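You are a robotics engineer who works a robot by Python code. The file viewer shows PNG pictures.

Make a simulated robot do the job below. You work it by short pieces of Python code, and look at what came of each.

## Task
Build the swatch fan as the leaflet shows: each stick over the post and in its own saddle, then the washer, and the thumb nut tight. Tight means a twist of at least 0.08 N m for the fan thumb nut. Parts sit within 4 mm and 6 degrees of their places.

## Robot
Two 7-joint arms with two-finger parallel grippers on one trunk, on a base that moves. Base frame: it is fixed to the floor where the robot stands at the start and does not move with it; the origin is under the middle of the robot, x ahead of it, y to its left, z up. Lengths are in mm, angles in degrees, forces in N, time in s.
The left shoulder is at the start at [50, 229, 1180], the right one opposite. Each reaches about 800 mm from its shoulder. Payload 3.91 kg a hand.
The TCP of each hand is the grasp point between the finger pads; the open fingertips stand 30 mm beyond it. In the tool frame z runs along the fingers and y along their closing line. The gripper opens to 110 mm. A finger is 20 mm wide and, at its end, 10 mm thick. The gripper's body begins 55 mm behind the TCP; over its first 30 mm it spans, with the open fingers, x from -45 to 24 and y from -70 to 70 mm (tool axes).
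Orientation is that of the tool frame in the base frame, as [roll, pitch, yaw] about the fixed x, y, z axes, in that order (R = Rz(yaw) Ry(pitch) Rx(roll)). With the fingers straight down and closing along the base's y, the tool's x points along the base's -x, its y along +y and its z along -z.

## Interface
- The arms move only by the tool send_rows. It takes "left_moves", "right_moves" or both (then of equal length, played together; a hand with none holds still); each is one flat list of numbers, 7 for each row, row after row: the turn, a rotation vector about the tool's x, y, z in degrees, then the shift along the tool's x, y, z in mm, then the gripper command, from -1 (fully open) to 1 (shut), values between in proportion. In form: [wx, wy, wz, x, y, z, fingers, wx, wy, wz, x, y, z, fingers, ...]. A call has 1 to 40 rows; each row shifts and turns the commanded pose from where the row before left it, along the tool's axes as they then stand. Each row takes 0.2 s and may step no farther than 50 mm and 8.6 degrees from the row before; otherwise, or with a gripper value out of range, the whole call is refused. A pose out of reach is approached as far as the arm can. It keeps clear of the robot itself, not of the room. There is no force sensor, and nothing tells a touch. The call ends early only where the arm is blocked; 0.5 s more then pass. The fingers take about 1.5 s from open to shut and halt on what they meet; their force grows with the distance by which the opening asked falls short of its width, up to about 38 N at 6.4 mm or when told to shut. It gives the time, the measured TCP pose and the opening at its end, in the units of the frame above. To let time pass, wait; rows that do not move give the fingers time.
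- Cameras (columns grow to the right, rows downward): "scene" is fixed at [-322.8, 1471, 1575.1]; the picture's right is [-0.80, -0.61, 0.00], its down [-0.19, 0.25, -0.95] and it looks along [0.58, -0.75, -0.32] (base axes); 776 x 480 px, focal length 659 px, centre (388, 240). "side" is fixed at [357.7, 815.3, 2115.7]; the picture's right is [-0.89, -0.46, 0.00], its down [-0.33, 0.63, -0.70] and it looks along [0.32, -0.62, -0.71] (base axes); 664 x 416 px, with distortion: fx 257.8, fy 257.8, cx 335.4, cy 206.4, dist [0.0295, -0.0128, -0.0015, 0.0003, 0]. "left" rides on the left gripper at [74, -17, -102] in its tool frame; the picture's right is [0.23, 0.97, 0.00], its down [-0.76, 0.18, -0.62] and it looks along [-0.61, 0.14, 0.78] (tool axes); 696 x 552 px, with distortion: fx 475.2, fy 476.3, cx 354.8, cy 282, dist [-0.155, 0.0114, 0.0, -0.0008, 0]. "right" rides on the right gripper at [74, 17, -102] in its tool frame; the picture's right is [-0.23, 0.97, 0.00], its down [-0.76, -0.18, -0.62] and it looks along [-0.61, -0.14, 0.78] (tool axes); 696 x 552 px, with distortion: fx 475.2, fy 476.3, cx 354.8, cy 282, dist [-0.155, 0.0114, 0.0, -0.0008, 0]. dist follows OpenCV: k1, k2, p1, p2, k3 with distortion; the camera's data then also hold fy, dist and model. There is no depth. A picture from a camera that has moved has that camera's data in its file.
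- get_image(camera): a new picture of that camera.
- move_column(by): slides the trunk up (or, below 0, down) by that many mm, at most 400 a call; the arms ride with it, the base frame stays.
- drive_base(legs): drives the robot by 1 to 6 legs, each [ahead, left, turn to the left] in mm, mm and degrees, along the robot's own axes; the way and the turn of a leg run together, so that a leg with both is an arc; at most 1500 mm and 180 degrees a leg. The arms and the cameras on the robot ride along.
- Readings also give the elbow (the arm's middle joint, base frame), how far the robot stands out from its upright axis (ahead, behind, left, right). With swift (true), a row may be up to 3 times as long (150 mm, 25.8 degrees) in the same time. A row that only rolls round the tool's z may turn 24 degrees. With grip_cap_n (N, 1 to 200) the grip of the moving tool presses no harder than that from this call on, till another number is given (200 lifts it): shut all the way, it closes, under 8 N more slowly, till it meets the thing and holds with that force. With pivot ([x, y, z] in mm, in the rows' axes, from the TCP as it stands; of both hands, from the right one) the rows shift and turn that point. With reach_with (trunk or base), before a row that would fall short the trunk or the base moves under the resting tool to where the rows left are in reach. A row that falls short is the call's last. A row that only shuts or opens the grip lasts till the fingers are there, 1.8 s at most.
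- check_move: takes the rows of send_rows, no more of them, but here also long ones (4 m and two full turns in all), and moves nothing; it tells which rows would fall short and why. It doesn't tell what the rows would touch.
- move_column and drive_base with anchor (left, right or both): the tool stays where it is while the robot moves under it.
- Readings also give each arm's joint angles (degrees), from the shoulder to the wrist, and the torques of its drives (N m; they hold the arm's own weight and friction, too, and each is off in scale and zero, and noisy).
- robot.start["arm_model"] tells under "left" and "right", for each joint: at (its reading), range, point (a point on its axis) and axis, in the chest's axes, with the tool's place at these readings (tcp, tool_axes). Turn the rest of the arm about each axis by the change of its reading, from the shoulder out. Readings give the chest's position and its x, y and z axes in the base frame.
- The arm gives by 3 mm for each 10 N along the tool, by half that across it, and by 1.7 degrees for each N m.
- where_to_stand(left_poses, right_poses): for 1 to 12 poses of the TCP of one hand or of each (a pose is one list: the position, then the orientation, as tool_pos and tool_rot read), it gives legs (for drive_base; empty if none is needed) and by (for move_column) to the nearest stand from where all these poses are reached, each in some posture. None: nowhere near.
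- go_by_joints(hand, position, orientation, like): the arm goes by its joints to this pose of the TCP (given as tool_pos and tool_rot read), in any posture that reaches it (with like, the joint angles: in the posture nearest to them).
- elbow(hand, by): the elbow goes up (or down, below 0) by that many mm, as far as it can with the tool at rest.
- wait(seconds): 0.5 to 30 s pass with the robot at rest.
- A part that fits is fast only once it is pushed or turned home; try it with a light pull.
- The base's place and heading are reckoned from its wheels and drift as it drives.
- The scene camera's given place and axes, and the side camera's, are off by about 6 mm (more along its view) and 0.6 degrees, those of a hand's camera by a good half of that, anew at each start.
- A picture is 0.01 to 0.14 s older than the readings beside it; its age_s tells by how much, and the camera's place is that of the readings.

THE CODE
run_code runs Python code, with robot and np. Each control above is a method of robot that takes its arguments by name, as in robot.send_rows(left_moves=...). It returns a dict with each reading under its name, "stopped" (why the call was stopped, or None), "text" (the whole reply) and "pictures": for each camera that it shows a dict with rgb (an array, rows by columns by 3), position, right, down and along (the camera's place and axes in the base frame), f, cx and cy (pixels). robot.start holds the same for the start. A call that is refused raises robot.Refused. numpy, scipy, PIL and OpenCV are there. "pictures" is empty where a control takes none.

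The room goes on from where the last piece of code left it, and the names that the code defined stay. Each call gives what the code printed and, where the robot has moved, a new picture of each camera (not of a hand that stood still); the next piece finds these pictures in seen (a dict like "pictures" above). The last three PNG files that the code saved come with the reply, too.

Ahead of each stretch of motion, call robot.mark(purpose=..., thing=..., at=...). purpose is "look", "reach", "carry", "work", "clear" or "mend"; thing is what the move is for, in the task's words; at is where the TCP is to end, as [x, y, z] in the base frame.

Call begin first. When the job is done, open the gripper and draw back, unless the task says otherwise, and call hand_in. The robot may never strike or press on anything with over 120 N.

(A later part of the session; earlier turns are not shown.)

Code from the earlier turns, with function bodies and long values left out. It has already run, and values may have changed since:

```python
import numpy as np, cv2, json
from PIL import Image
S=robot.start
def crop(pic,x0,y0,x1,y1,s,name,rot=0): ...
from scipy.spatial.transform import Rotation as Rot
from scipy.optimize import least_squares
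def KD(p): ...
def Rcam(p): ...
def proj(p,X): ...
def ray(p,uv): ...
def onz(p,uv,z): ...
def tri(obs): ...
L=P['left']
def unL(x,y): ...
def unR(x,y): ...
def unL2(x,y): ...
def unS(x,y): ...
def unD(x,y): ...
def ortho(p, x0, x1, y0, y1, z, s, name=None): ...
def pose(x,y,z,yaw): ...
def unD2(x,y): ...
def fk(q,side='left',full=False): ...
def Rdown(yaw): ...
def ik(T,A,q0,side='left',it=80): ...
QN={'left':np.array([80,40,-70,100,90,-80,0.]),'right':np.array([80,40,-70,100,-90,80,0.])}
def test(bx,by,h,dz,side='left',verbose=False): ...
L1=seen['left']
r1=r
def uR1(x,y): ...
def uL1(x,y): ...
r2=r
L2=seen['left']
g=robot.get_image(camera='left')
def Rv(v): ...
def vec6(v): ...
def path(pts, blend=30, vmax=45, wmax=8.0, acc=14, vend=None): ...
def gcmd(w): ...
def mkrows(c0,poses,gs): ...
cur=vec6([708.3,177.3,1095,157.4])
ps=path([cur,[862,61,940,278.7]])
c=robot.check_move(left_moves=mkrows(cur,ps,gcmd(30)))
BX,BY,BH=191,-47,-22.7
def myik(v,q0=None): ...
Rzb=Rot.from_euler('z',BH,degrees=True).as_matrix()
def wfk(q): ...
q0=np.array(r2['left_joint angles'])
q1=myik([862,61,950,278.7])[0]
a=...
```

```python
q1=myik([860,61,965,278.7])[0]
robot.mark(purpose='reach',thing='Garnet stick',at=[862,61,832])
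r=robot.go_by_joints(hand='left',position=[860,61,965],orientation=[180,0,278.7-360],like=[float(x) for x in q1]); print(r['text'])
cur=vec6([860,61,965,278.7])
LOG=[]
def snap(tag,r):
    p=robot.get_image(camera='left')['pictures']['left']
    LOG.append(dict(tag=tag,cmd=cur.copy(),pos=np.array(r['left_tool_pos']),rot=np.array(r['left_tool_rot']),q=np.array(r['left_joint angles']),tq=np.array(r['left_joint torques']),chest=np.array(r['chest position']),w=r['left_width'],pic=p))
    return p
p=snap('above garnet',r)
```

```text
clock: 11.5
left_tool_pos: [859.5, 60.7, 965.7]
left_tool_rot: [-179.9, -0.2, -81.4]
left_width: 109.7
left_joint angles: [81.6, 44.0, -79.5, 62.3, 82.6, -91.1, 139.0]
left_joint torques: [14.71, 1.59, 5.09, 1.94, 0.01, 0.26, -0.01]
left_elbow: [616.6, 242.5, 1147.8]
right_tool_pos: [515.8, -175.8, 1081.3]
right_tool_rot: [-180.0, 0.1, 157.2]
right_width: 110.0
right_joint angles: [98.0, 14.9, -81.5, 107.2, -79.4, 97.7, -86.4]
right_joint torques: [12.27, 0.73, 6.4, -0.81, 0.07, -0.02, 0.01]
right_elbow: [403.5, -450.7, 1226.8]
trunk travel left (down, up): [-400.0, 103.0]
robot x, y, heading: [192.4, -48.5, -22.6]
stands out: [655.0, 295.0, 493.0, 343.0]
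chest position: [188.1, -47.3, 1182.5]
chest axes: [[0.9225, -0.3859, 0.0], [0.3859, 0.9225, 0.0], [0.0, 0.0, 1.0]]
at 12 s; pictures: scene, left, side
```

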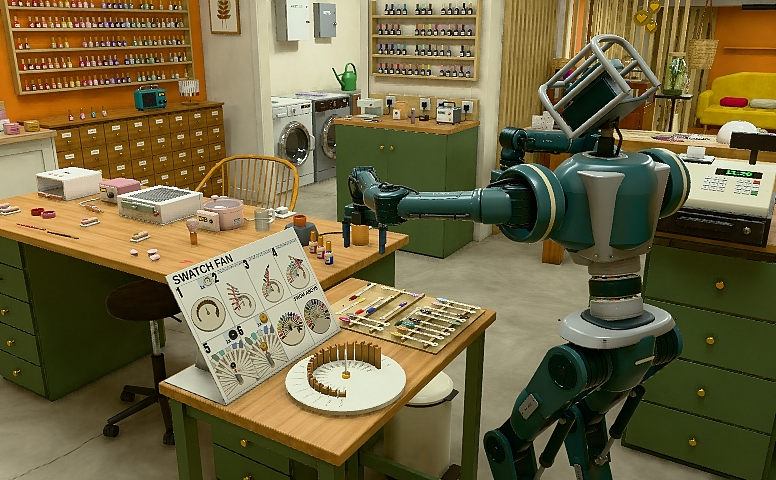

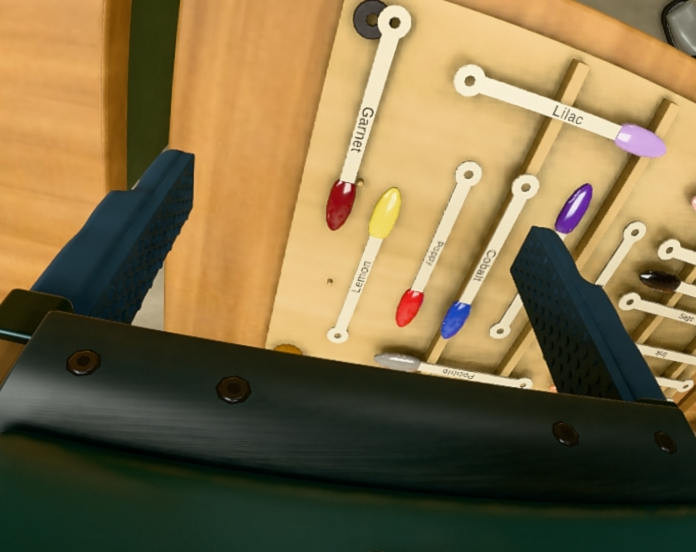

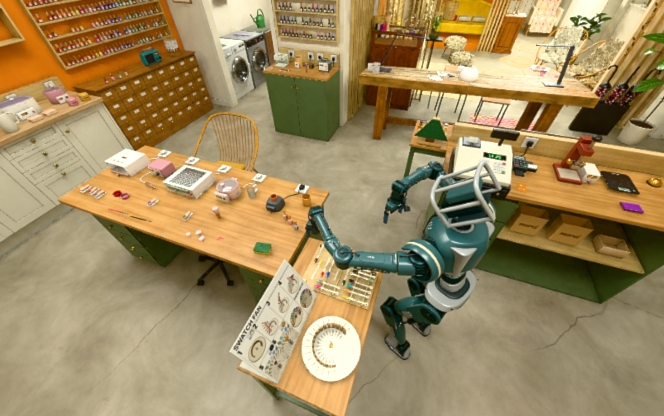

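```python
L3=p
def toolR(rot): return Rot.from_euler('xyz',rot,degrees=True).as_matrix()
for pic,rr in ((L,S),(L1,r1),(L2,r2),(L3,r)):
    A=toolR(rr['left_tool_rot']); print(A.T@(pic['position']-rr['left_tool_pos']),(Rcam(pic)@A).round(4).tolist())
CAM0=dict(position=np.array([74,-17,-102.]),right=np.array([0.229,0.9735,0]),down=np.array([-0.7614,0.179,-0.623]),along=np.array([-0.6064,0.1427,0.7822]),f=475.2,fy=476.3,cx=354.8,cy=282.,dist=L3['dist'])
print(proj(CAM0,[[10,-55,30],[-10,-55,30],[10,55,30],[-10,55,30],[10,-65,30],[10,65,30]]))
crop(L3,90,130,230,330,6,'a.png'); crop(L3,490,205,660,405,6,'b.png'); crop(L3,310,0,520,240,5,'c.png')
```

```text
[  72.7  -14.6 -102.4] [[0.2294, 0.9733, -0.0005], [-0.7614, 0.1791, -0.623], [-0.6063, 0.1433, 0.7822]]
[  72.67  -14.63 -103.5 ] [[0.2278, 0.9737, -0.0001], [-0.7615, 0.1781, -0.6232], [-0.6068, 0.142, 0.7821]]
[  74.7   -15.53 -103.83] [[0.2257, 0.9742, 0.0008], [-0.7626, 0.1772, -0.6221], [-0.6062, 0.1398, 0.783]]
[  72.91  -17.83 -102.32] [[0.2277, 0.9737, -0.0009], [-0.7604, 0.1772, -0.6248], [-0.6082, 0.1429, 0.7808]]
[[181.27 146.33]
 [179.73 203.76]
 [523.55 219.08]
 [499.42 266.65]
 [148.7  140.41]
 [549.98 225.47]]
at 12 s; pictures: a.png, b.png, c.png
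```

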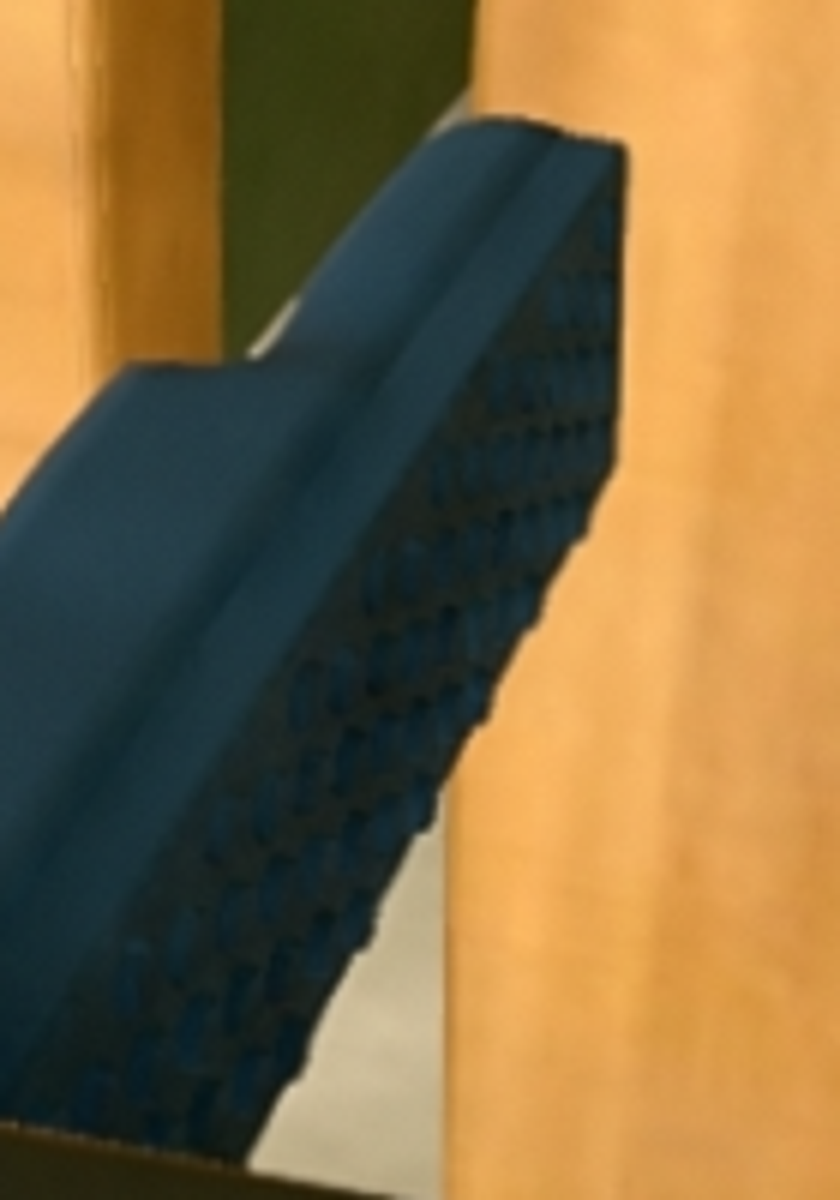

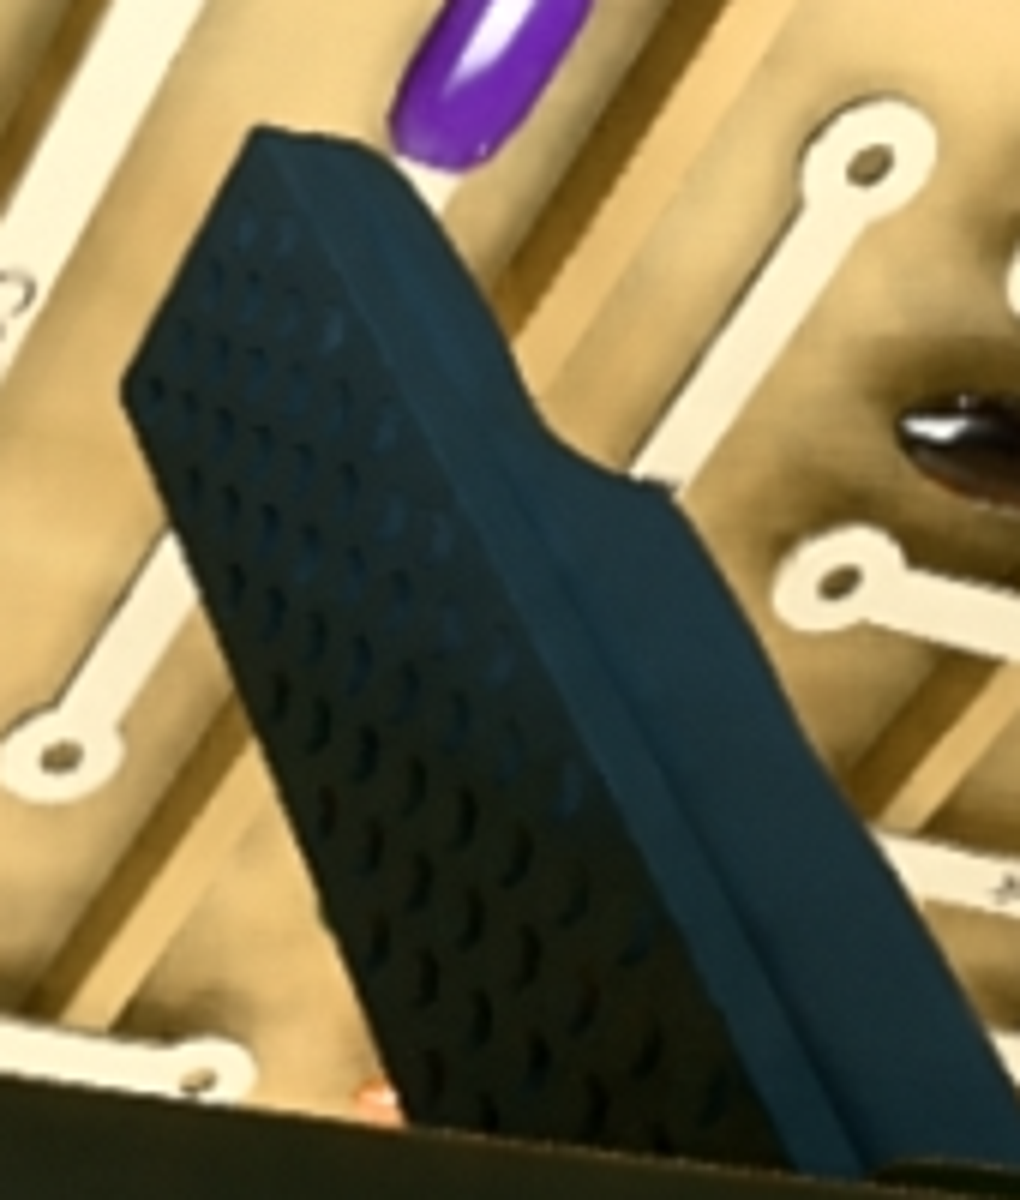

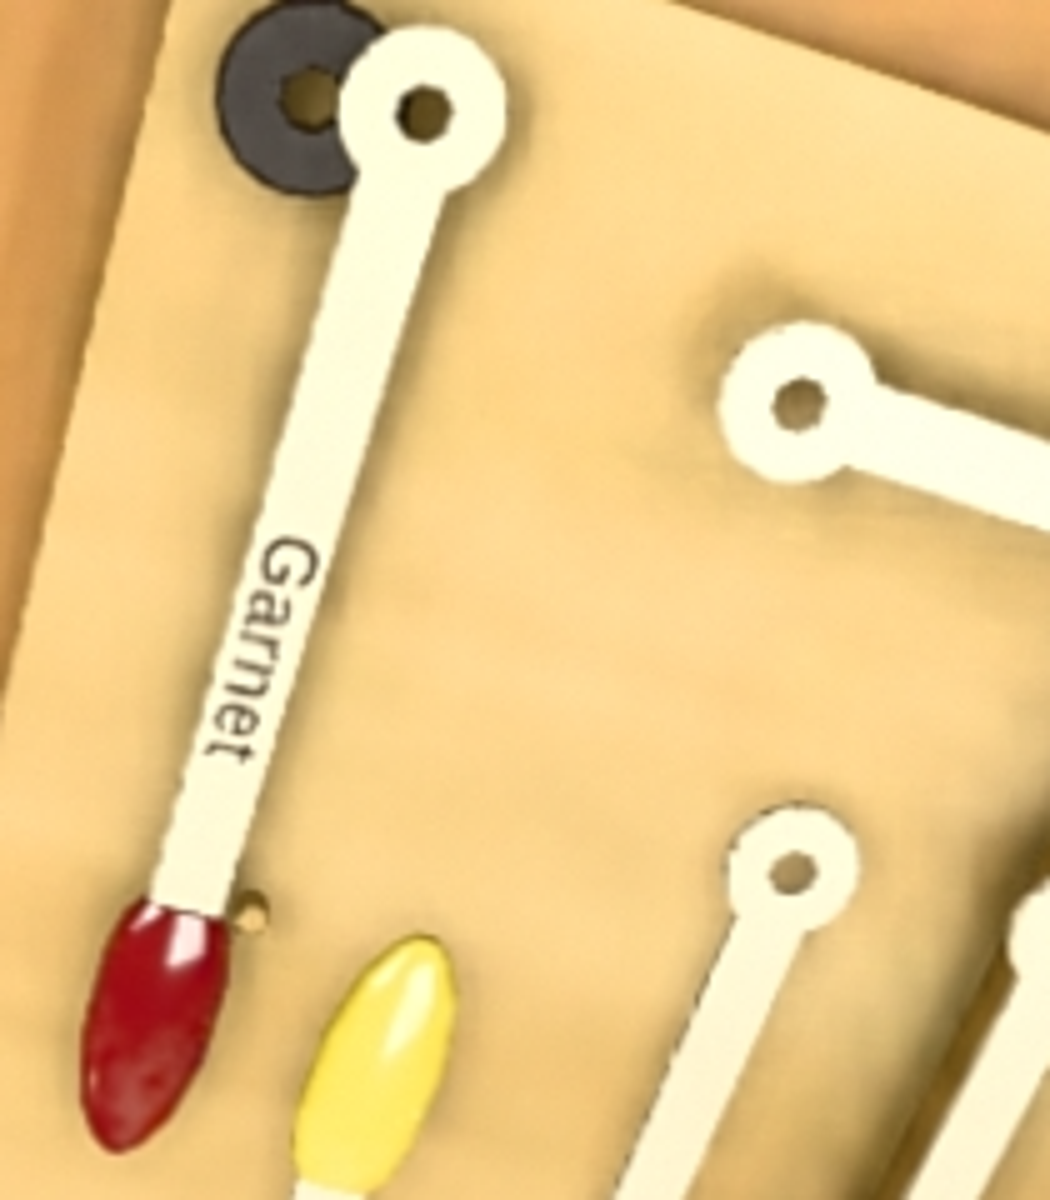

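```python
from scipy import ndimage as ndi
def holec(pic,uv,rad,dbg=False):
    # centroid of the dark hole in a white eye; rad = eye radius in px
    u,v=uv; n=int(rad*1.5)+2; s=6
    H,Wd=pic['rgb'].shape[:2]
    if not(2<u<Wd-2 and 2<v<H-2): return None
    g=(np.arange(-n*s,n*s+1))/s
    mx,my=np.meshgrid(u+g,v+g)
    im=cv2.remap(pic['rgb'][...,2].astype(np.float32),mx.astype(np.float32),my.astype(np.float32),cv2.INTER_CUBIC,borderMode=cv2.BORDER_REPLICATE)
    hi=np.percentile(im,92)
    lab,k=ndi.label(im<hi*0.78)
    best=None
    for i in range(1,k+1):
        m=lab==i
        if m[0].any() or m[-1].any() or m[:,0].any() or m[:,-1].any(): continue
        a=m.sum()/s/s
        if not(0.08<a/(np.pi*(rad*0.35)**2)<1.8): continue
        ring=ndi.binary_dilation(m,iterations=int(s*max(1.5,rad*0.25)))&~ndi.binary_dilation(m,iterations=int(s*1.0))
        h2=np.median(im[ring]); 
        if h2<0.85*hi: continue
        lo=np.percentile(im[m],40)
        w=np.clip((h2-im)/(h2-lo),0,1); w=np.clip((w-0.25)/0.5,0,1)*ndi.binary_dilation(m,iterations=s)
        c=np.array([(w*mx).sum(),(w*my).sum()])/w.sum(); dd=np.linalg.norm(c-uv)
        if best is None or dd<best[0]: best=(dd,c,w.sum()/s/s)
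    return None if best is None else best[1]
H0={'Garnet':(869,18,807),'Poppy':(788,82,801),'Lemon':(815,240,801),'Cobalt':(757,70,809),'Iris':(698,189,801),'Lilac':(820,27,809),'Forest':(657,73,801),'Fuchsia':(655,267,809),'Pebble':(656,236,809),'Sage':(632,119,809),'Cocoa':(637,72,809),'Saffron':(487,246,809),'Apricot':(495,208,809),'Lagoon':(494,180,809),'Ink':(497,149,809),'Jet':(505,82,809),'Blush':(513,14,809),'Mist':(516,-18,809)}
def findholes(pic,Hs,tol=9,show=None):
    out={}
    for n,X in Hs.items():
        X=np.array(X,float); c=(X-pic['position'])@Rcam(pic).T
        if c[2]<50 or abs(c[0]/c[2])>0.95 or abs(c[1]/c[2])>0.8: continue
        uv=proj(pic,X)[0]; rad=8.5*475/np.linalg.norm(c)
        h=holec(pic,uv,rad)
        if h is not None and np.linalg.norm(h-uv)<tol*rad/8.5: out[n]=h
    if show:
        im=cv2.resize(pic['rgb'][:400],None,fx=2,fy=2,interpolation=cv2.INTER_CUBIC)
        for n,h in out.items():
            c=tuple(int(round(2*x+.5)) for x in h); cv2.drawMarker(im,c,(255,0,0),cv2.MARKER_CROSS,9,1); cv2.putText(im,n,(c[0]+8,c[1]-8),0,0.45,(255,0,0),1)
        Image.fromarray(im).save(show)
    return out
OB=[findholes(pc,H0,show=f'h{i}.png') for i,pc in enumerate((L,L1,L2,L3))]
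for o in OB: print({k:v.round(1).tolist() for k,v in o.items()})
```

```text
{'Forest': [4.1, 241.9], 'Sage': [32.1, 230.5], 'Saffron': [143.0, 119.1], 'Apricot': [101.0, 121.4], 'Lagoon': [71.2, 116.7], 'Ink': [39.7, 114.8]}
{'Poppy': [35.5, 196.2], 'Lemon': [184.5, 244.6], 'Cobalt': [16.7, 170.8], 'Iris': [131.5, 128.1], 'Forest': [10.5, 67.8], 'Sage': [48.3, 40.5]}
{'Garnet': [223.5, 240.0], 'Poppy': [262.7, 155.1], 'Lemon': [442.1, 155.1], 'Cobalt': [239.4, 127.0], 'Iris': [364.7, 27.6], 'Lilac': [216.5, 198.9], 'Forest': [207.2, 5.1]}
{}
at 12 s; pictures: h1.png, h2.png, h3.png
```

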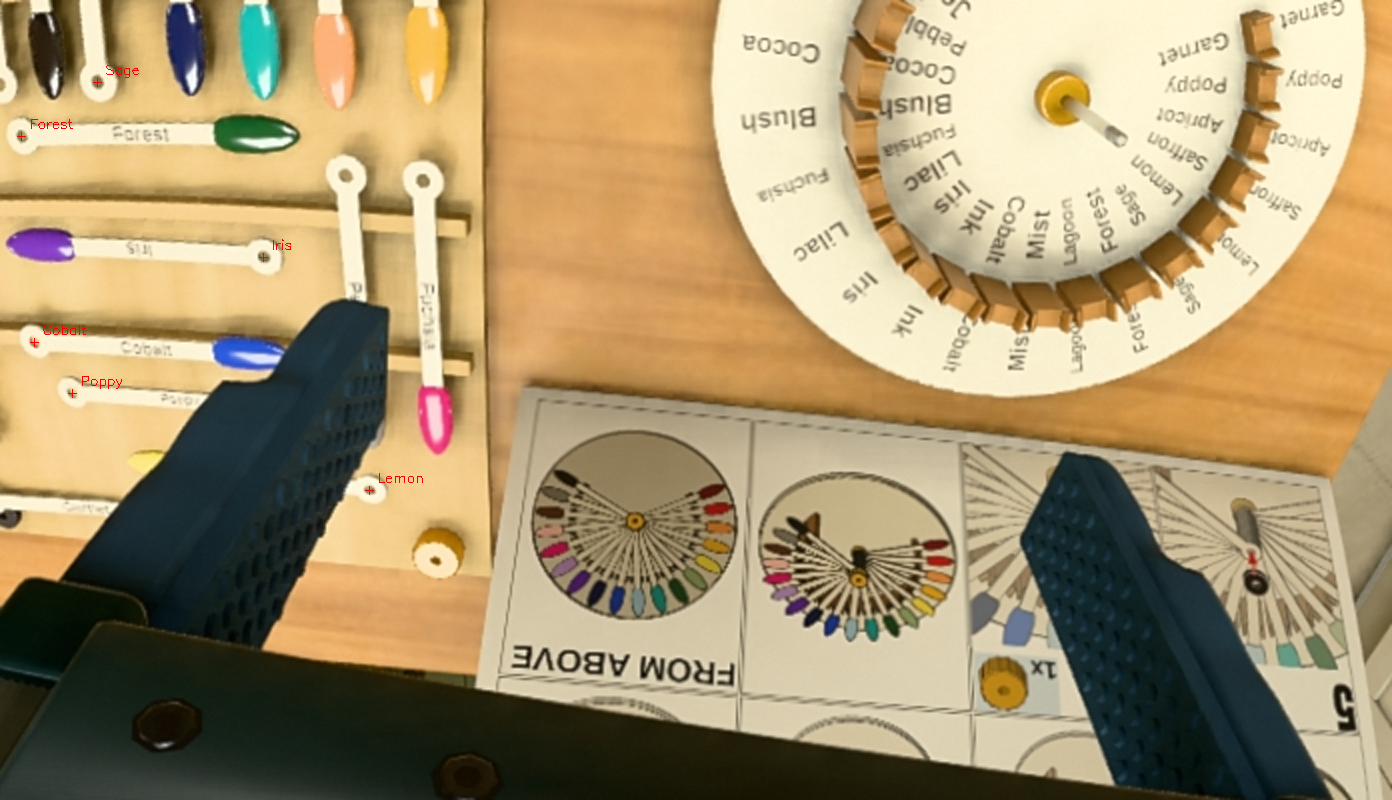

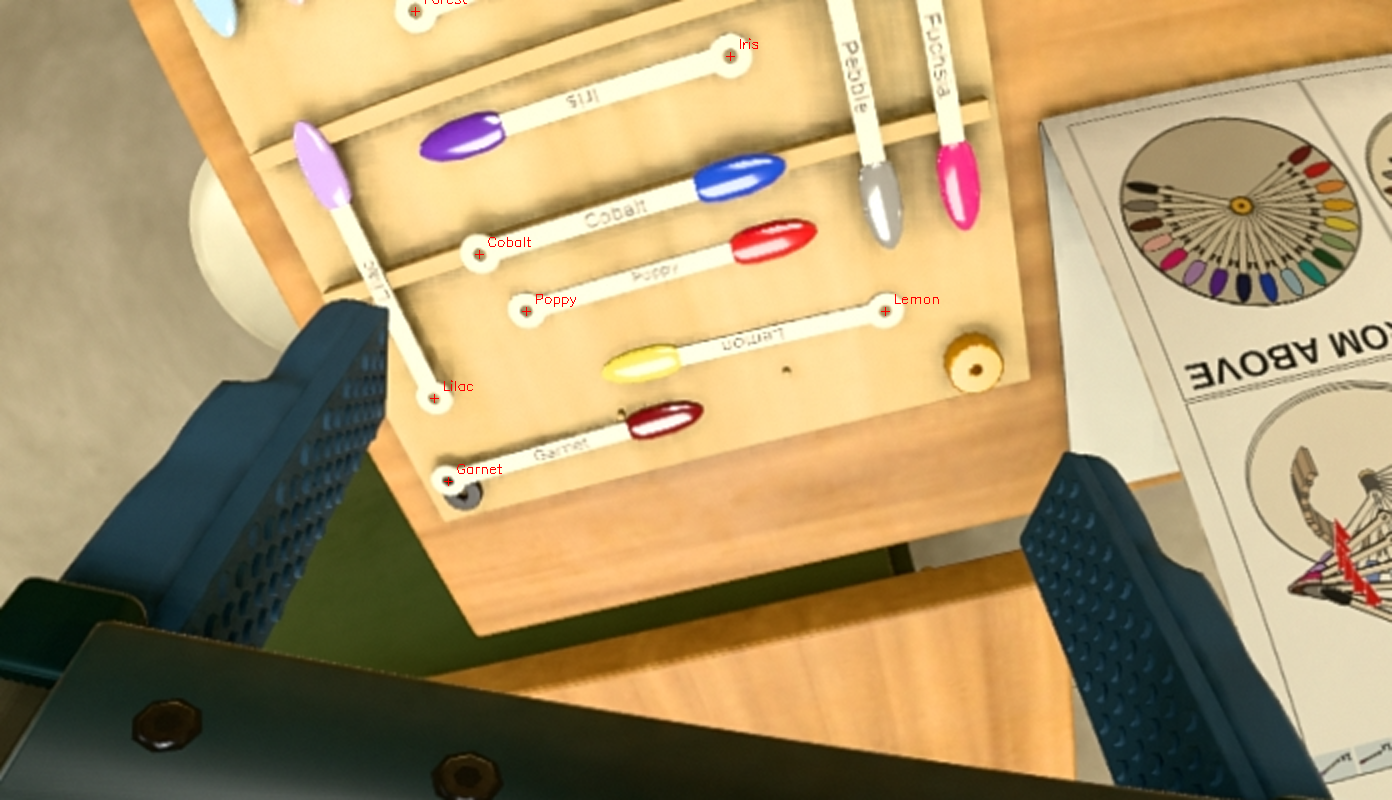

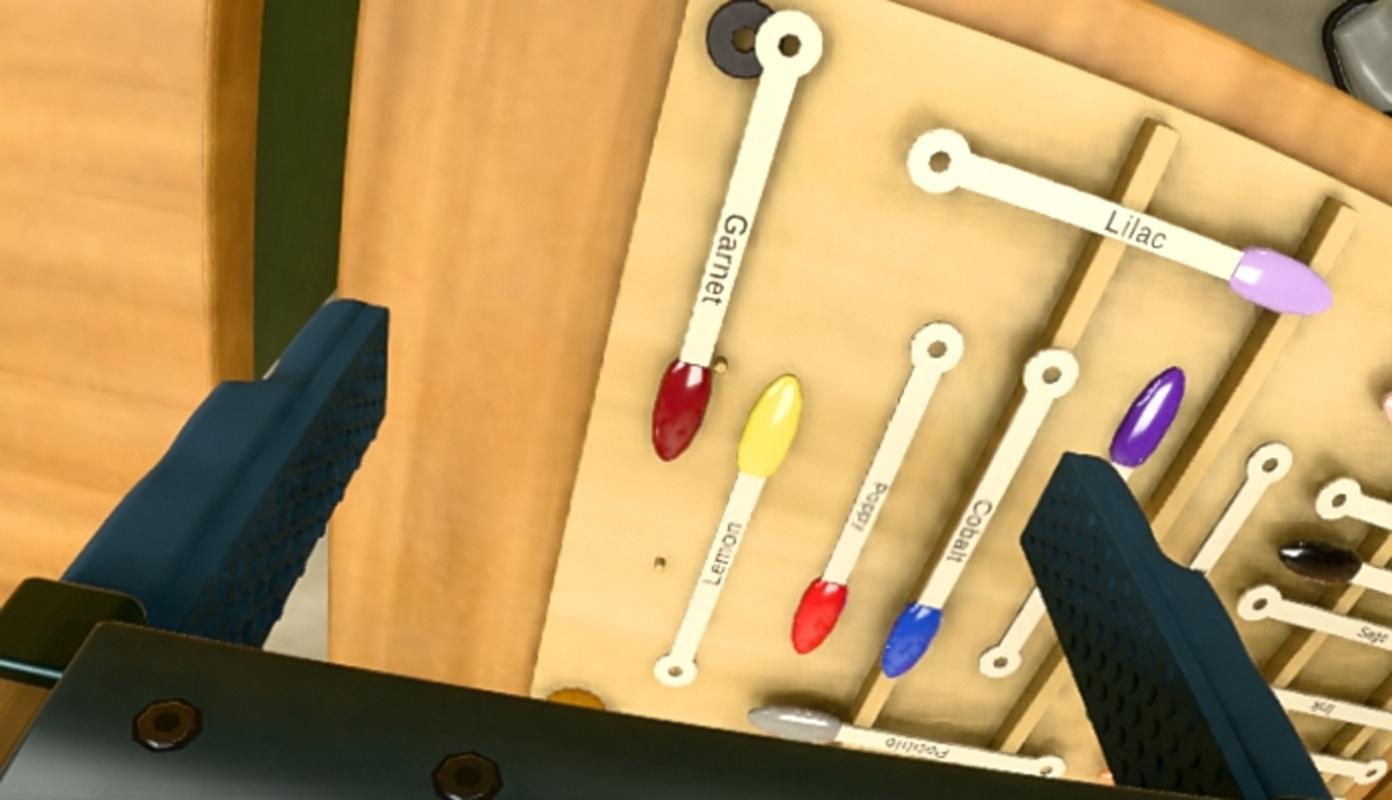

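```python
def seeds(pic,d,out):
    for n,uv in d.items():
        rad=8.5*475/np.linalg.norm(np.array(H0[n])-pic['position']); h=holec(pic,np.array(uv,float),rad)
        if h is not None: out[n]=h
        else: print('miss',n)
seeds(L3,dict(Garnet=(394.5,22),Lilac=(470,80),Poppy=(468,174),Cobalt=(525,187),Lemon=(337,335),Iris=(500,331),Forest=(634,232),Cocoa=(669,249),Sage=(630,301),Pebble=(523,384)),OB[3])
seeds(L1,dict(Pebble=(172,88),Fuchsia=(211,90)),OB[1])
seeds(L,dict(Fuchsia=(162,270)),OB[0])
print(OB[3])
RC0=Rcam(CAM0)
def mkcam(Tp,TR,mount):
    Rc=Rot.from_rotvec(np.radians(mount[3:6])).as_matrix()@RC0.T   # columns: cam axes in tool
    Aw=TR@Rc
    d=dict(CAM0); d.update(position=Tp+TR@(CAM0['position']+mount[:3]),right=Aw[:,0],down=Aw[:,1],along=Aw[:,2]); return d
def toolpose(pic,rr,cmd=None):
    # mean of the readings: tool reading and the camera's own
    A1=toolR(rr['left_tool_rot']); A2=Rcam(pic).T@RC0
    As=[A1,A2]+([Rv(cmd)] if cmd is not None else [])
    A=Rot.from_matrix(As).mean().as_matrix()
    Ps=[np.array(rr['left_tool_pos']),pic['position']-A@CAM0['position']]+([cmd[:3]] if cmd is not None else [])
    return np.mean(Ps,0),A
VW=[]
for pic,rr,ob,sg in ((L,S,OB[0],(4,.3)),(L1,r1,OB[1],(3,.3)),(L2,r2,OB[2],(.7,.08)),(L3,r,OB[3],(.7,.08))):
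    Tp,TR=toolpose(pic,rr); VW.append(dict(p=Tp,R=TR,ob=ob,sg=sg,pic=pic))
FO=[((1,-54.85,30),(194.2,153.7)),((-1,-54.85,30),(192.5,207.0)),((1,54.85,30),(532.0,225.7)),((-1,54.85,30),(509.5,269.2))]
def BA(VW,X0,FO,m0=np.zeros(6),verbose=True):
    nm=[n for n in X0 if sum(n in v['ob'] for v in VW)>=1]
    def unpack(x): return x[:6],x[6],x[7],x[8:8+6*len(VW)].reshape(-1,6),x[8+6*len(VW):].reshape(-1,3)
    def res(x,parts=False):
        m,hw,dz,dv,X=unpack(x); o=[m[:3]/3,m[3:]/.35,[(hw-9.5)/1,dz/.5]]; pr=[]
        for v,e in zip(VW,dv):
            s,a=v['sg']; o+=[e[:3]/[s,s,min(s,.7)],e[3:]/[min(a,.08),min(a,.08),a]]
            c=mkcam(v['p']+e[:3],Rot.from_rotvec(np.radians(e[3:])).as_matrix()@v['R'],m)
            ks=[n for n in v['ob'] if n in nm]
            if ks:
                rs=proj(c,X[[nm.index(n) for n in ks]])-np.array([v['ob'][n] for n in ks]); o.append(rs.ravel()/.25); pr.append(rs)
        c=mkcam(np.zeros(3),np.eye(3),m)
        rs=proj(c,[(a[0]*hw,a[1],a[2]+dz) for a,b in FO])-np.array([b for a,b in FO]); o.append(rs.ravel()/1.0); pr.append(rs)
        o.append(((X-np.array([X0[n] for n in nm]))/[50,50,8]).ravel())
        return pr if parts else np.concatenate(o)
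    x0=np.r_[m0,9.5,0,np.zeros(6*len(VW)),np.array([X0[n] for n in nm],float).ravel()]
    s=least_squares(res,x0,loss='soft_l1',f_scale=2.5); m,hw,dz,dv,X=unpack(s.x)
    C=np.sqrt(np.diag(np.linalg.inv(s.jac.T@s.jac)))
    if verbose:
        print('mount',m,'+-',C[:6],'hw',round(hw,2),'dz',round(dz,2),'cost',round(s.cost,1)); print(dv)
        print('rms',[round(float(np.sqrt((a**2).mean())),2) for a in res(s.x,True)]); print(res(s.x,True)[-1].ravel())
        for n,a,b in zip(nm,X,C[8+6*len(VW):].reshape(-1,3)): print(n,a,b)
    return m,dict(zip(nm,X)),dv
MT,HX,dv=BA(VW,H0,FO)
```

```text
miss Pebble
miss Fuchsia
{'Garnet': array([394.26,  22.31]), 'Lilac': array([469.4 ,  80.42]), 'Poppy': array([468.19, 174.28]), 'Cobalt': array([525.32, 187.18]), 'Lemon': array([337.18, 335.36]), 'Iris': array([499.76, 330.81]), 'Forest': array([634.58, 232.21]), 'Cocoa': array([669.  , 249.76]), 'Sage': array([629.49, 301.69])}
mount [ 0.47 -3.08  0.04  0.29  0.19  0.11] +- [0.55 0.41 0.7  0.11 0.2  0.14] hw 9.3 dz 0.17 cost 5.5
[[ 0.86 -0.71  0.04 -0.   -0.   -0.08]
 [-0.42  1.31  0.51 -0.02 -0.02  0.03]
 [-0.01  0.28 -0.38  0.02  0.   -0.  ]
 [ 0.02 -0.31 -0.51 -0.02 -0.01  0.02]]
rms [0.03, 0.06, 0.04, 0.02, 0.24]
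[ 0.11  0.04 -0.38 -0.26  0.05  0.11 -0.19  0.43]
Garnet [859.65  18.31 810.78] [0.71 0.71 1.93]
Poppy [782.93  79.78 806.12] [0.72 0.62 1.6 ]
Lemon [809.1  235.35 805.78] [0.69 0.75 1.77]
Cobalt [751.07  70.06 816.14] [0.76 0.64 1.48]
Iris [693.92 184.62 805.77] [0.8  0.69 1.65]
Lilac [812.5   28.74 815.86] [0.75 0.67 1.65]
Forest [654.35  70.21 806.1 ] [0.94 0.75 1.48]
Fuchsia [646.34 253.99 809.  ] [3.02 2.19 7.98]
Pebble [650.07 221.6  809.06] [3.08 2.77 7.98]
Sage [623.88 116.04 815.89] [0.94 0.77 1.47]
Cocoa [621.57  69.67 809.39] [8.3  2.61 7.89]
Saffron [487.45 237.   809.09] [3.87 3.35 7.97]
Apricot [496.09 198.42 809.13] [4.01 4.07 7.96]
Lagoon [496.12 170.19 809.16] [3.99 4.62 7.95]
Ink [498.86 138.85 809.19] [4.03 5.23 7.94]
at 12 s; pictures: none, as the robot has not moved
```

```python
def viewcam(i):
    v=VW[i]; e=dv[i]; c=mkcam(v['p']+e[:3],Rot.from_rotvec(np.radians(e[3:])).as_matrix()@v['R'],MT); c['rgb']=v['pic']['rgb']; return c
def sample(c,X,ch=None):
    sh=X.shape[:-1]; uv=proj(c,X.reshape(-1,3)).reshape(sh+(2,)).astype(np.float32)
    im=c['rgb'].astype(np.float32) if ch is None else c['rgb'][...,ch].astype(np.float32)
    return cv2.remap(im,uv[...,0],uv[...,1],cv2.INTER_CUBIC)
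def shaft(c,h,yaw,slope=0,s0=11,s1=90,ret=False):
    # yaw: direction from nail to eye; gives the refined yaw, side offset at the eye, width
    h=np.array(h,float); off=0
    for it in range(3):
        ex=np.array([np.cos(np.radians(yaw)),np.sin(np.radians(yaw)),slope]); ey=np.array([-ex[1],ex[0],0])
        s=np.arange(s0,s1,1.); t=np.arange(-10,10.01,.1)
        X=h-s[:,None,None]*ex+(t[None,:,None]+off)*ey; im=sample(c,X,2)
        hi=np.percentile(im[:,70:130],80); ss=[];mm=[];ww=[]
        for k in range(len(s)):
            row=im[k]; idx=np.where(row>0.82*hi)[0]
            if len(idx)<20: continue
            a,b=idx[0],idx[-1]
            if a<8 or b>192: continue
            g=np.gradient(ndi.gaussian_filter1d(row,2))
            wa=np.arange(max(a-12,0),a+5); wb=np.arange(b-4,min(b+13,201))
            ga=np.clip(g[wa],0,None)**2; gb=np.clip(-g[wb],0,None)**2
            ta=(t[wa]*ga).sum()/ga.sum(); tb=(t[wb]*gb).sum()/gb.sum()
            ss.append(s[k]); mm.append((ta+tb)/2); ww.append(tb-ta)
        ss,mm,ww=map(np.array,(ss,mm,ww)); ok=abs(ww-np.median(ww))<0.5
        A=np.polyfit(ss[ok],mm[ok],1); ok&=abs(np.polyval(A,ss)-mm)<0.4; A=np.polyfit(ss[ok],mm[ok],1)
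        yaw=yaw-np.degrees(np.arctan(A[0])); off+=A[1]
    return yaw,off,np.median(ww),int(ok.sum())
c3=viewcam(3); c2=viewcam(2)
for n,yw,sl in (('Garnet',278.7,.04),('Poppy',277,0),('Lemon',95,0),('Cobalt',277,0),('Lilac',5,0)):
    print(n,np.round(shaft(c3,HX[n],yw,sl),2),np.round(shaft(c2,HX[n],yw,sl),2))
def go(pts,w=None,g=None,cap=None,tag='',**kw):
    global cur,grip
    ps=path([cur]+pts,**kw); gg=gcmd(w) if w is not None else (g if g is not None else grip)
    for i in range(0,len(ps),40):
        a=dict(left_moves=mkrows(cur,ps[i:i+40],gg))
        if cap: a['grip_cap_n']=cap
        r=robot.send_rows(**a); cur=ps[i:i+40][-1].copy(); grip=gg
        if r['stopped']: print('STOPPED',r['text']); raise RuntimeError('stopped')
    snap(tag,r); e=LOG[-1]
    A=Rot.from_matrix(toolR(e['rot'])@Rv(cur).T).as_rotvec(degrees=True)
    print(tag,'t',r['clock'],'rows',len(ps),'cmd',cur,'err',e['pos']-cur[:3],A,'w',e['w'],'q',e['q'].round().astype(int).tolist(),'chest',e['chest'][2])
    return r
grip=-1
def grasp_pose(h,yaw,pitch=0,d=45,dz=0):
    # TCP pose with the hole d ahead (tool x) and the stick's middle plane dz above the fingertips
    v=vec6([0,0,0,yaw,pitch,0]); v[:3]=np.array(h)-Rv(v)@np.array([d,0,30-dz]); return v
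yG=shaft(c3,HX['Garnet'],278.7,.04)[0]
gp=grasp_pose(HX['Garnet'],yG,-2.3,45,2.2); print(gp)
print(proj(mkcam(np.zeros(3),np.eye(3),MT),[[45,0,28],[53.5,0,28],[50,0,28],[58.5,0,28]]))
robot.mark(purpose='reach',thing='Garnet stick',at=gp[:3].tolist())
r=go([gp+[0,0,22,0,0,0]],w=26,tag='hover garnet',vmax=30,acc=10)
```

```text
Garnet [276.44   0.07   8.95  79.  ] [276.16  -0.17   9.38  79.  ]
Poppy [276.46   0.08   8.84  78.  ] [276.6    0.03   8.85  79.  ]
Lemon [94.71  0.08  8.87 79.  ] [94.72  0.05  8.94 79.  ]
Cobalt [276.43   0.2    9.15  79.  ] [276.56  -0.14   9.21  79.  ]
Lilac [ 6.54 -0.01  9.09 79.  ] [ 6.59  0.25  9.35 68.  ]
[854.49  64.1  836.76 276.44  -2.3    0.  ]
[[405.    77.41]
 [414.01  45.82]
 [410.25  59.01]
 [419.51  26.56]]
hover garnet t 13.2 rows 6 cmd [854.49  64.1  858.76 276.44  -2.3    0.  ] err [ 0.91  0.7  -0.86] [ 0.19  0.12 -0.14] w 25.7 q [72, 43, -82, 59, 82, -78, 134] chest 1179.9
at 13 s; pictures: scene, left, side
```

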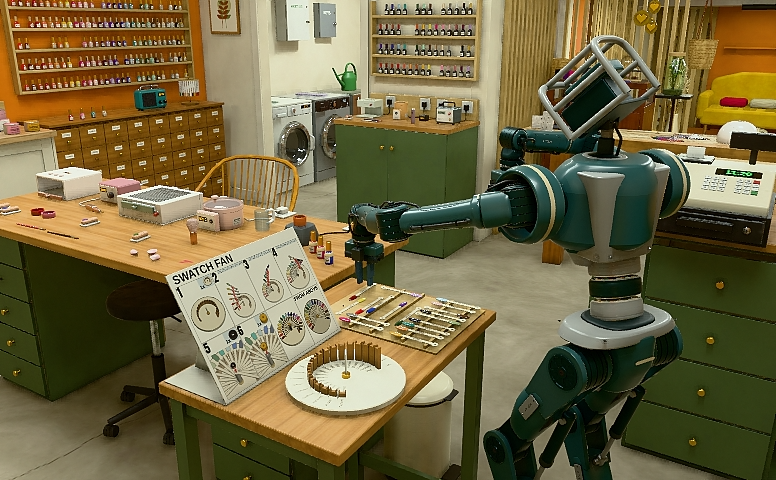

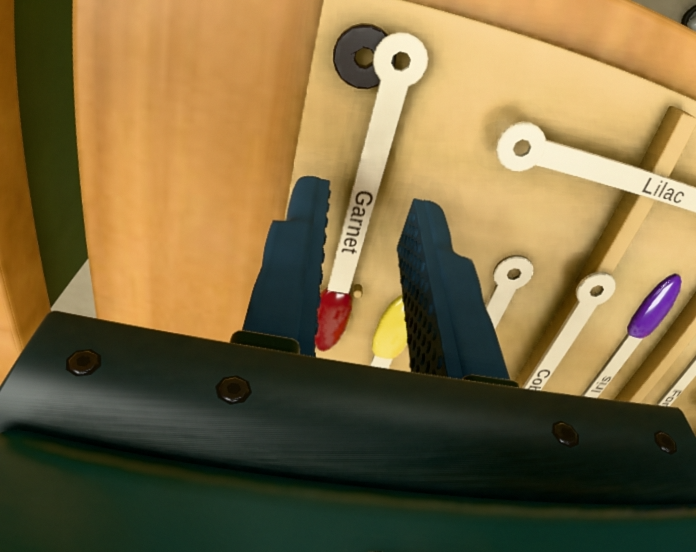

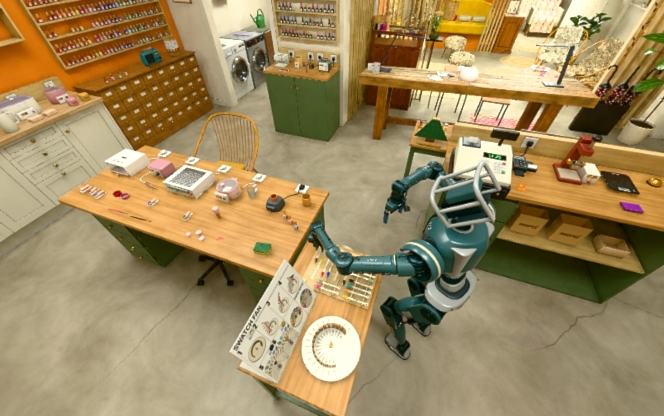

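```python
def addview(e,Hs,sg=(.6,.08),tol=4,usecmd=True):
    rr={'left_tool_rot':e['rot'],'left_tool_pos':e['pos']}
    Tp,TR=toolpose(e['pic'],rr,e['cmd'] if usecmd else None); c=mkcam(Tp,TR,MT); c['rgb']=e['pic']['rgb']
    ob=findholes(c,Hs,tol); VW.append(dict(p=Tp,R=TR,ob=ob,sg=sg,pic=e['pic'],e=e)); print({k:v.round(1).tolist() for k,v in ob.items()})
addview(LOG[-1],HX)
MT,HX2,dv=BA(VW,H0,FO,MT); HX.update(HX2)
L4=LOG[-1]['pic']
crop(L4,270,150,480,310,6,'a.png'); crop(L4,320,10,450,110,9,'b.png')
ct=mkcam(np.zeros(3),np.eye(3),MT)
print((proj(ct,[[9.3,-12.85,30.17],[-9.3,-12.85,30.17],[9.3,12.85,30.17],[-9.3,12.85,30.17]])+.5-[270,150])*6)
```

```text
{'Garnet': [400.4, 60.7], 'Poppy': [513.6, 273.7], 'Cobalt': [596.4, 290.6], 'Lilac': [521.6, 147.7]}
mount [ 0.38 -3.11 -0.09  0.28  0.24  0.12] +- [0.51 0.4  0.67 0.11 0.17 0.14] hw 9.31 dz 0.15 cost 6.3
[[ 0.43 -0.39  0.03 -0.   -0.   -0.09]
 [-0.68  1.66  0.49 -0.02 -0.02  0.03]
 [-0.12  0.27 -0.5   0.02  0.01  0.  ]
 [ 0.02 -0.35 -0.8  -0.03 -0.02  0.03]
 [ 0.1   0.02  0.31  0.01  0.01 -0.02]]
rms [0.03, 0.06, 0.04, 0.05, 0.04, 0.23]
[ 0.19  0.1  -0.31 -0.19  0.    0.08 -0.22  0.42]
Garnet [859.64  18.18 809.94] [0.53 0.49 1.48]
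Poppy [782.77  79.7  805.31] [0.57 0.49 1.16]
Lemon [809.01 235.53 804.96] [0.61 0.65 1.31]
Cobalt [750.87  69.97 815.37] [0.62 0.51 1.07]
Iris [693.66 184.71 804.99] [0.68 0.62 1.22]
Lilac [812.37  28.65 815.22] [0.6  0.48 1.2 ]
Forest [654.    70.12 805.38] [0.76 0.65 1.09]
Fuchsia [645.78 254.37 809.  ] [2.91 2.11 7.98]
Pebble [649.5  221.99 809.06] [2.97 2.72 7.98]
Sage [623.51 116.01 815.18] [0.77 0.7  1.09]
Cocoa [621.9   69.37 809.38] [8.27 2.53 7.89]
Saffron [486.7  237.36 809.08] [3.74 3.32 7.97]
Apricot [495.32 198.79 809.12] [3.87 4.04 7.96]
Lagoon [495.35 170.56 809.15] [3.85 4.59 7.95]
Ink [498.07 139.23 809.17] [3.88 5.2  7.94]
[[370.19 188.78]
 [302.59 490.67]
 [853.25 292.34]
 [755.29 580.56]]
at 13 s; pictures: a.png, b.png
```

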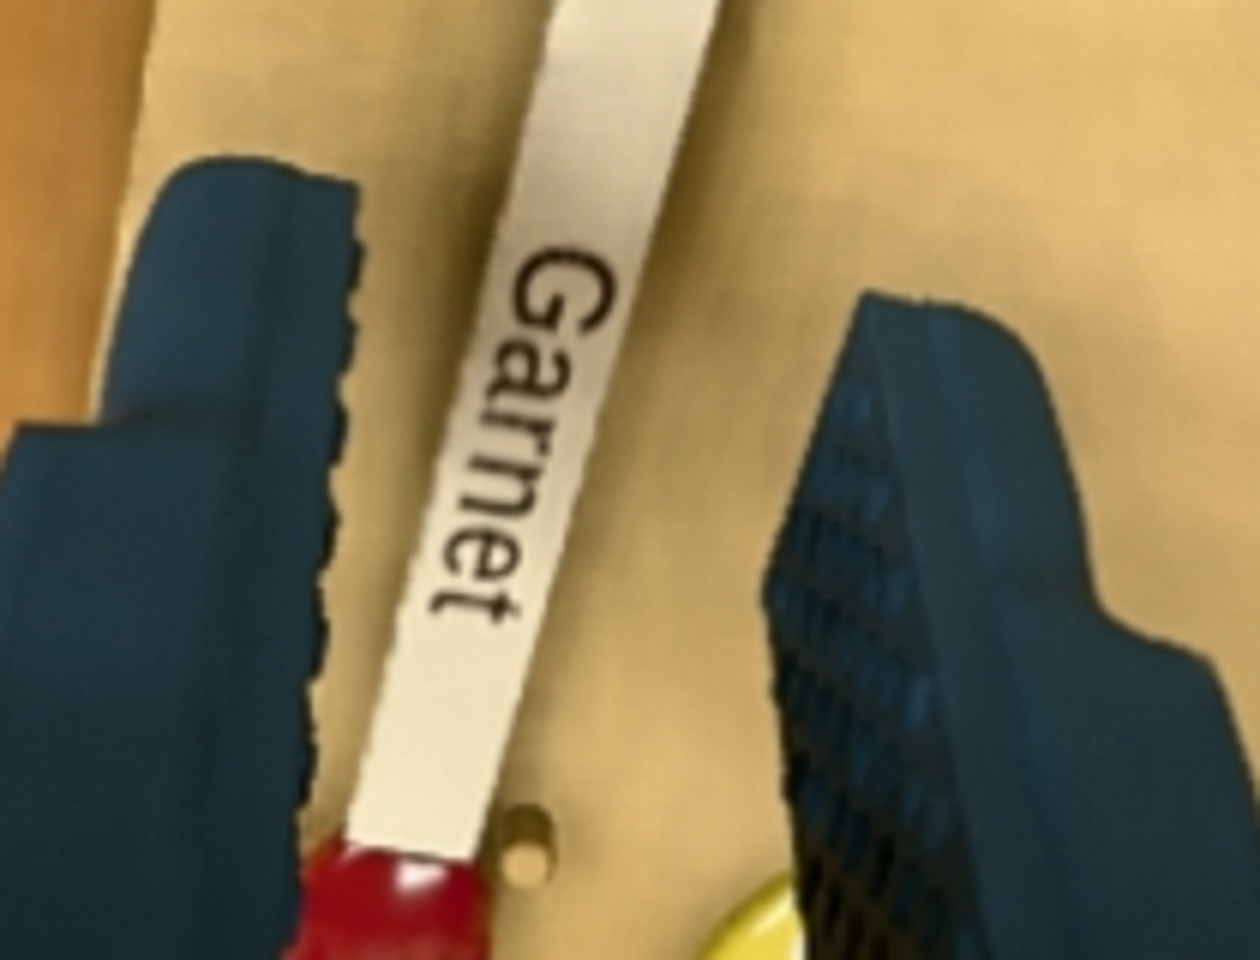

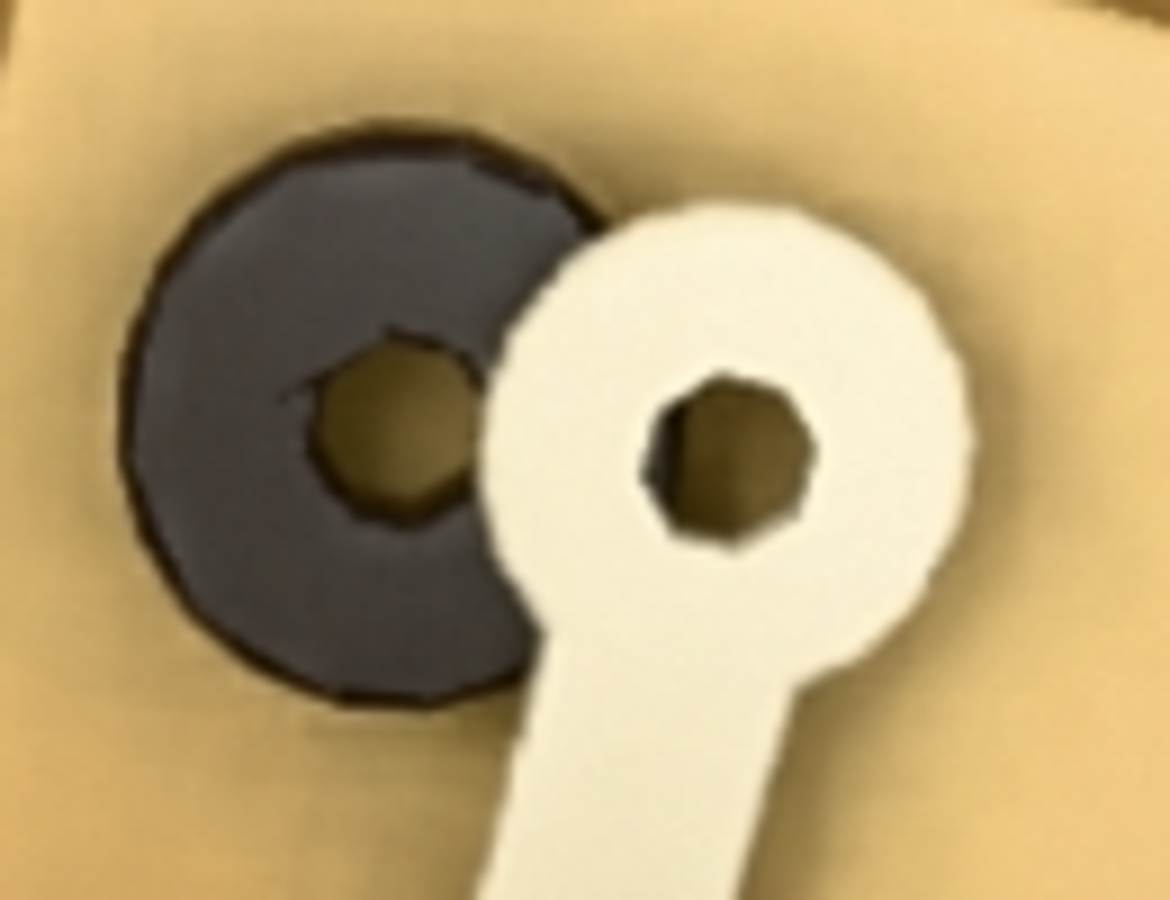

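```python
FO+= [((1,-12.85,30),(270+358/6-.5,150+183/6-.5)),((1,12.85,30),(270+866/6-.5,150+291/6-.5)),((-1,12.85,30),(270+761/6-.5,150+585/6-.5))]
def BA(VW,X0,FO,m0=np.zeros(6),verbose=1):
    nm=[n for n in X0 if sum(n in v['ob'] for v in VW)>=1]; K=9
    def unpack(x): return x[:6],x[6:K],x[K:K+6*len(VW)].reshape(-1,6),x[K+6*len(VW):].reshape(-1,3)
    kk=[[n for n in v['ob'] if n in nm] for v in VW]; ii=[[nm.index(n) for n in ks] for ks in kk]; oo=[np.array([v['ob'][n] for n in ks]) for v,ks in zip(VW,kk)]
    XP=np.array([X0[n] for n in nm],float)
    def res(x,parts=False):
        m,(hw,dz,po),dv,X=unpack(x); o=[m[:3]/3,m[3:]/.35,[(hw-9.5)/1,dz/.3,po/1]]; pr=[]
        for v,e,ix,ob in zip(VW,dv,ii,oo):
            s,a=v['sg']; o+=[e[:3]/[s,s,min(s,.7)],e[3:]/[min(a,.08),min(a,.08),a]]
            c=mkcam(v['p']+e[:3],Rot.from_rotvec(np.radians(e[3:])).as_matrix()@v['R'],m)
            if ix:
                rs=proj(c,X[ix])-ob; o.append(rs.ravel()/v.get('px',.2)); pr.append(rs)
        c=mkcam(np.zeros(3),np.eye(3),m)
        rs=proj(c,[(a[0]*hw,a[1]+np.sign(a[1])*po,a[2]+dz) for a,b in FO])-np.array([b for a,b in FO]); o.append(rs.ravel()/.5); pr.append(rs)
        o.append(((X-XP)/[50,50,15]).ravel())
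        return pr if parts else np.concatenate(o)
    x0=np.r_[m0,9.4,0,.6,np.zeros(6*len(VW)),XP.ravel()]
    s=least_squares(res,x0,loss='soft_l1',f_scale=2.5); m,fp,dv,X=unpack(s.x)
    C=np.sqrt(np.diag(np.linalg.inv(s.jac.T@s.jac)))
    if verbose:
        print('mount',m,'+-',C[:6],'finger',fp,'cost',round(s.cost,1)); print(dv if verbose>1 else dv[-3:])
        print('rms',[round(float(np.sqrt((a**2).mean())),2) for a in res(s.x,True)])
        for n,a,b in zip(nm,X,C[K+6*len(VW):].reshape(-1,3)):
            if verbose>1 or b[2]<4: print(n,a,b)
    return m,dict(zip(nm,X)),dv
MT,HX2,dv=BA(VW,H0,FO,MT); HX.update(HX2)
crop(L1,400,0,660,180,5,'a.png'); crop(L,305,175,515,340,6,'b.png')
```

```text
mount [ 1.72 -3.29 -1.78  0.28  0.08  0.16] +- [0.47 0.29 0.54 0.09 0.16 0.09] finger [9.52 0.04 0.73] cost 8.5
[[ 0.14  0.13 -0.26  0.   -0.01  0.01]
 [-0.09 -0.43 -0.84 -0.04 -0.02  0.03]
 [-0.01  0.15  0.27  0.01  0.01 -0.02]]
rms [0.02, 0.05, 0.03, 0.04, 0.04, 0.3]
Garnet [859.9   17.45 812.11] [0.48 0.48 1.38]
Poppy [782.98  79.11 807.2 ] [0.54 0.47 1.09]
Lemon [809.24 235.17 806.98] [0.53 0.63 1.23]
Cobalt [751.02  69.4  817.19] [0.58 0.47 1.  ]
Iris [693.7  184.38 806.88] [0.63 0.56 1.14]
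Lilac [812.63  27.97 817.14] [0.55 0.47 1.12]
Forest [653.98  69.66 807.08] [0.72 0.53 1.  ]
Sage [623.4  115.65 816.9 ] [0.73 0.57 1.01]
at 13 s; pictures: a.png, b.png
```

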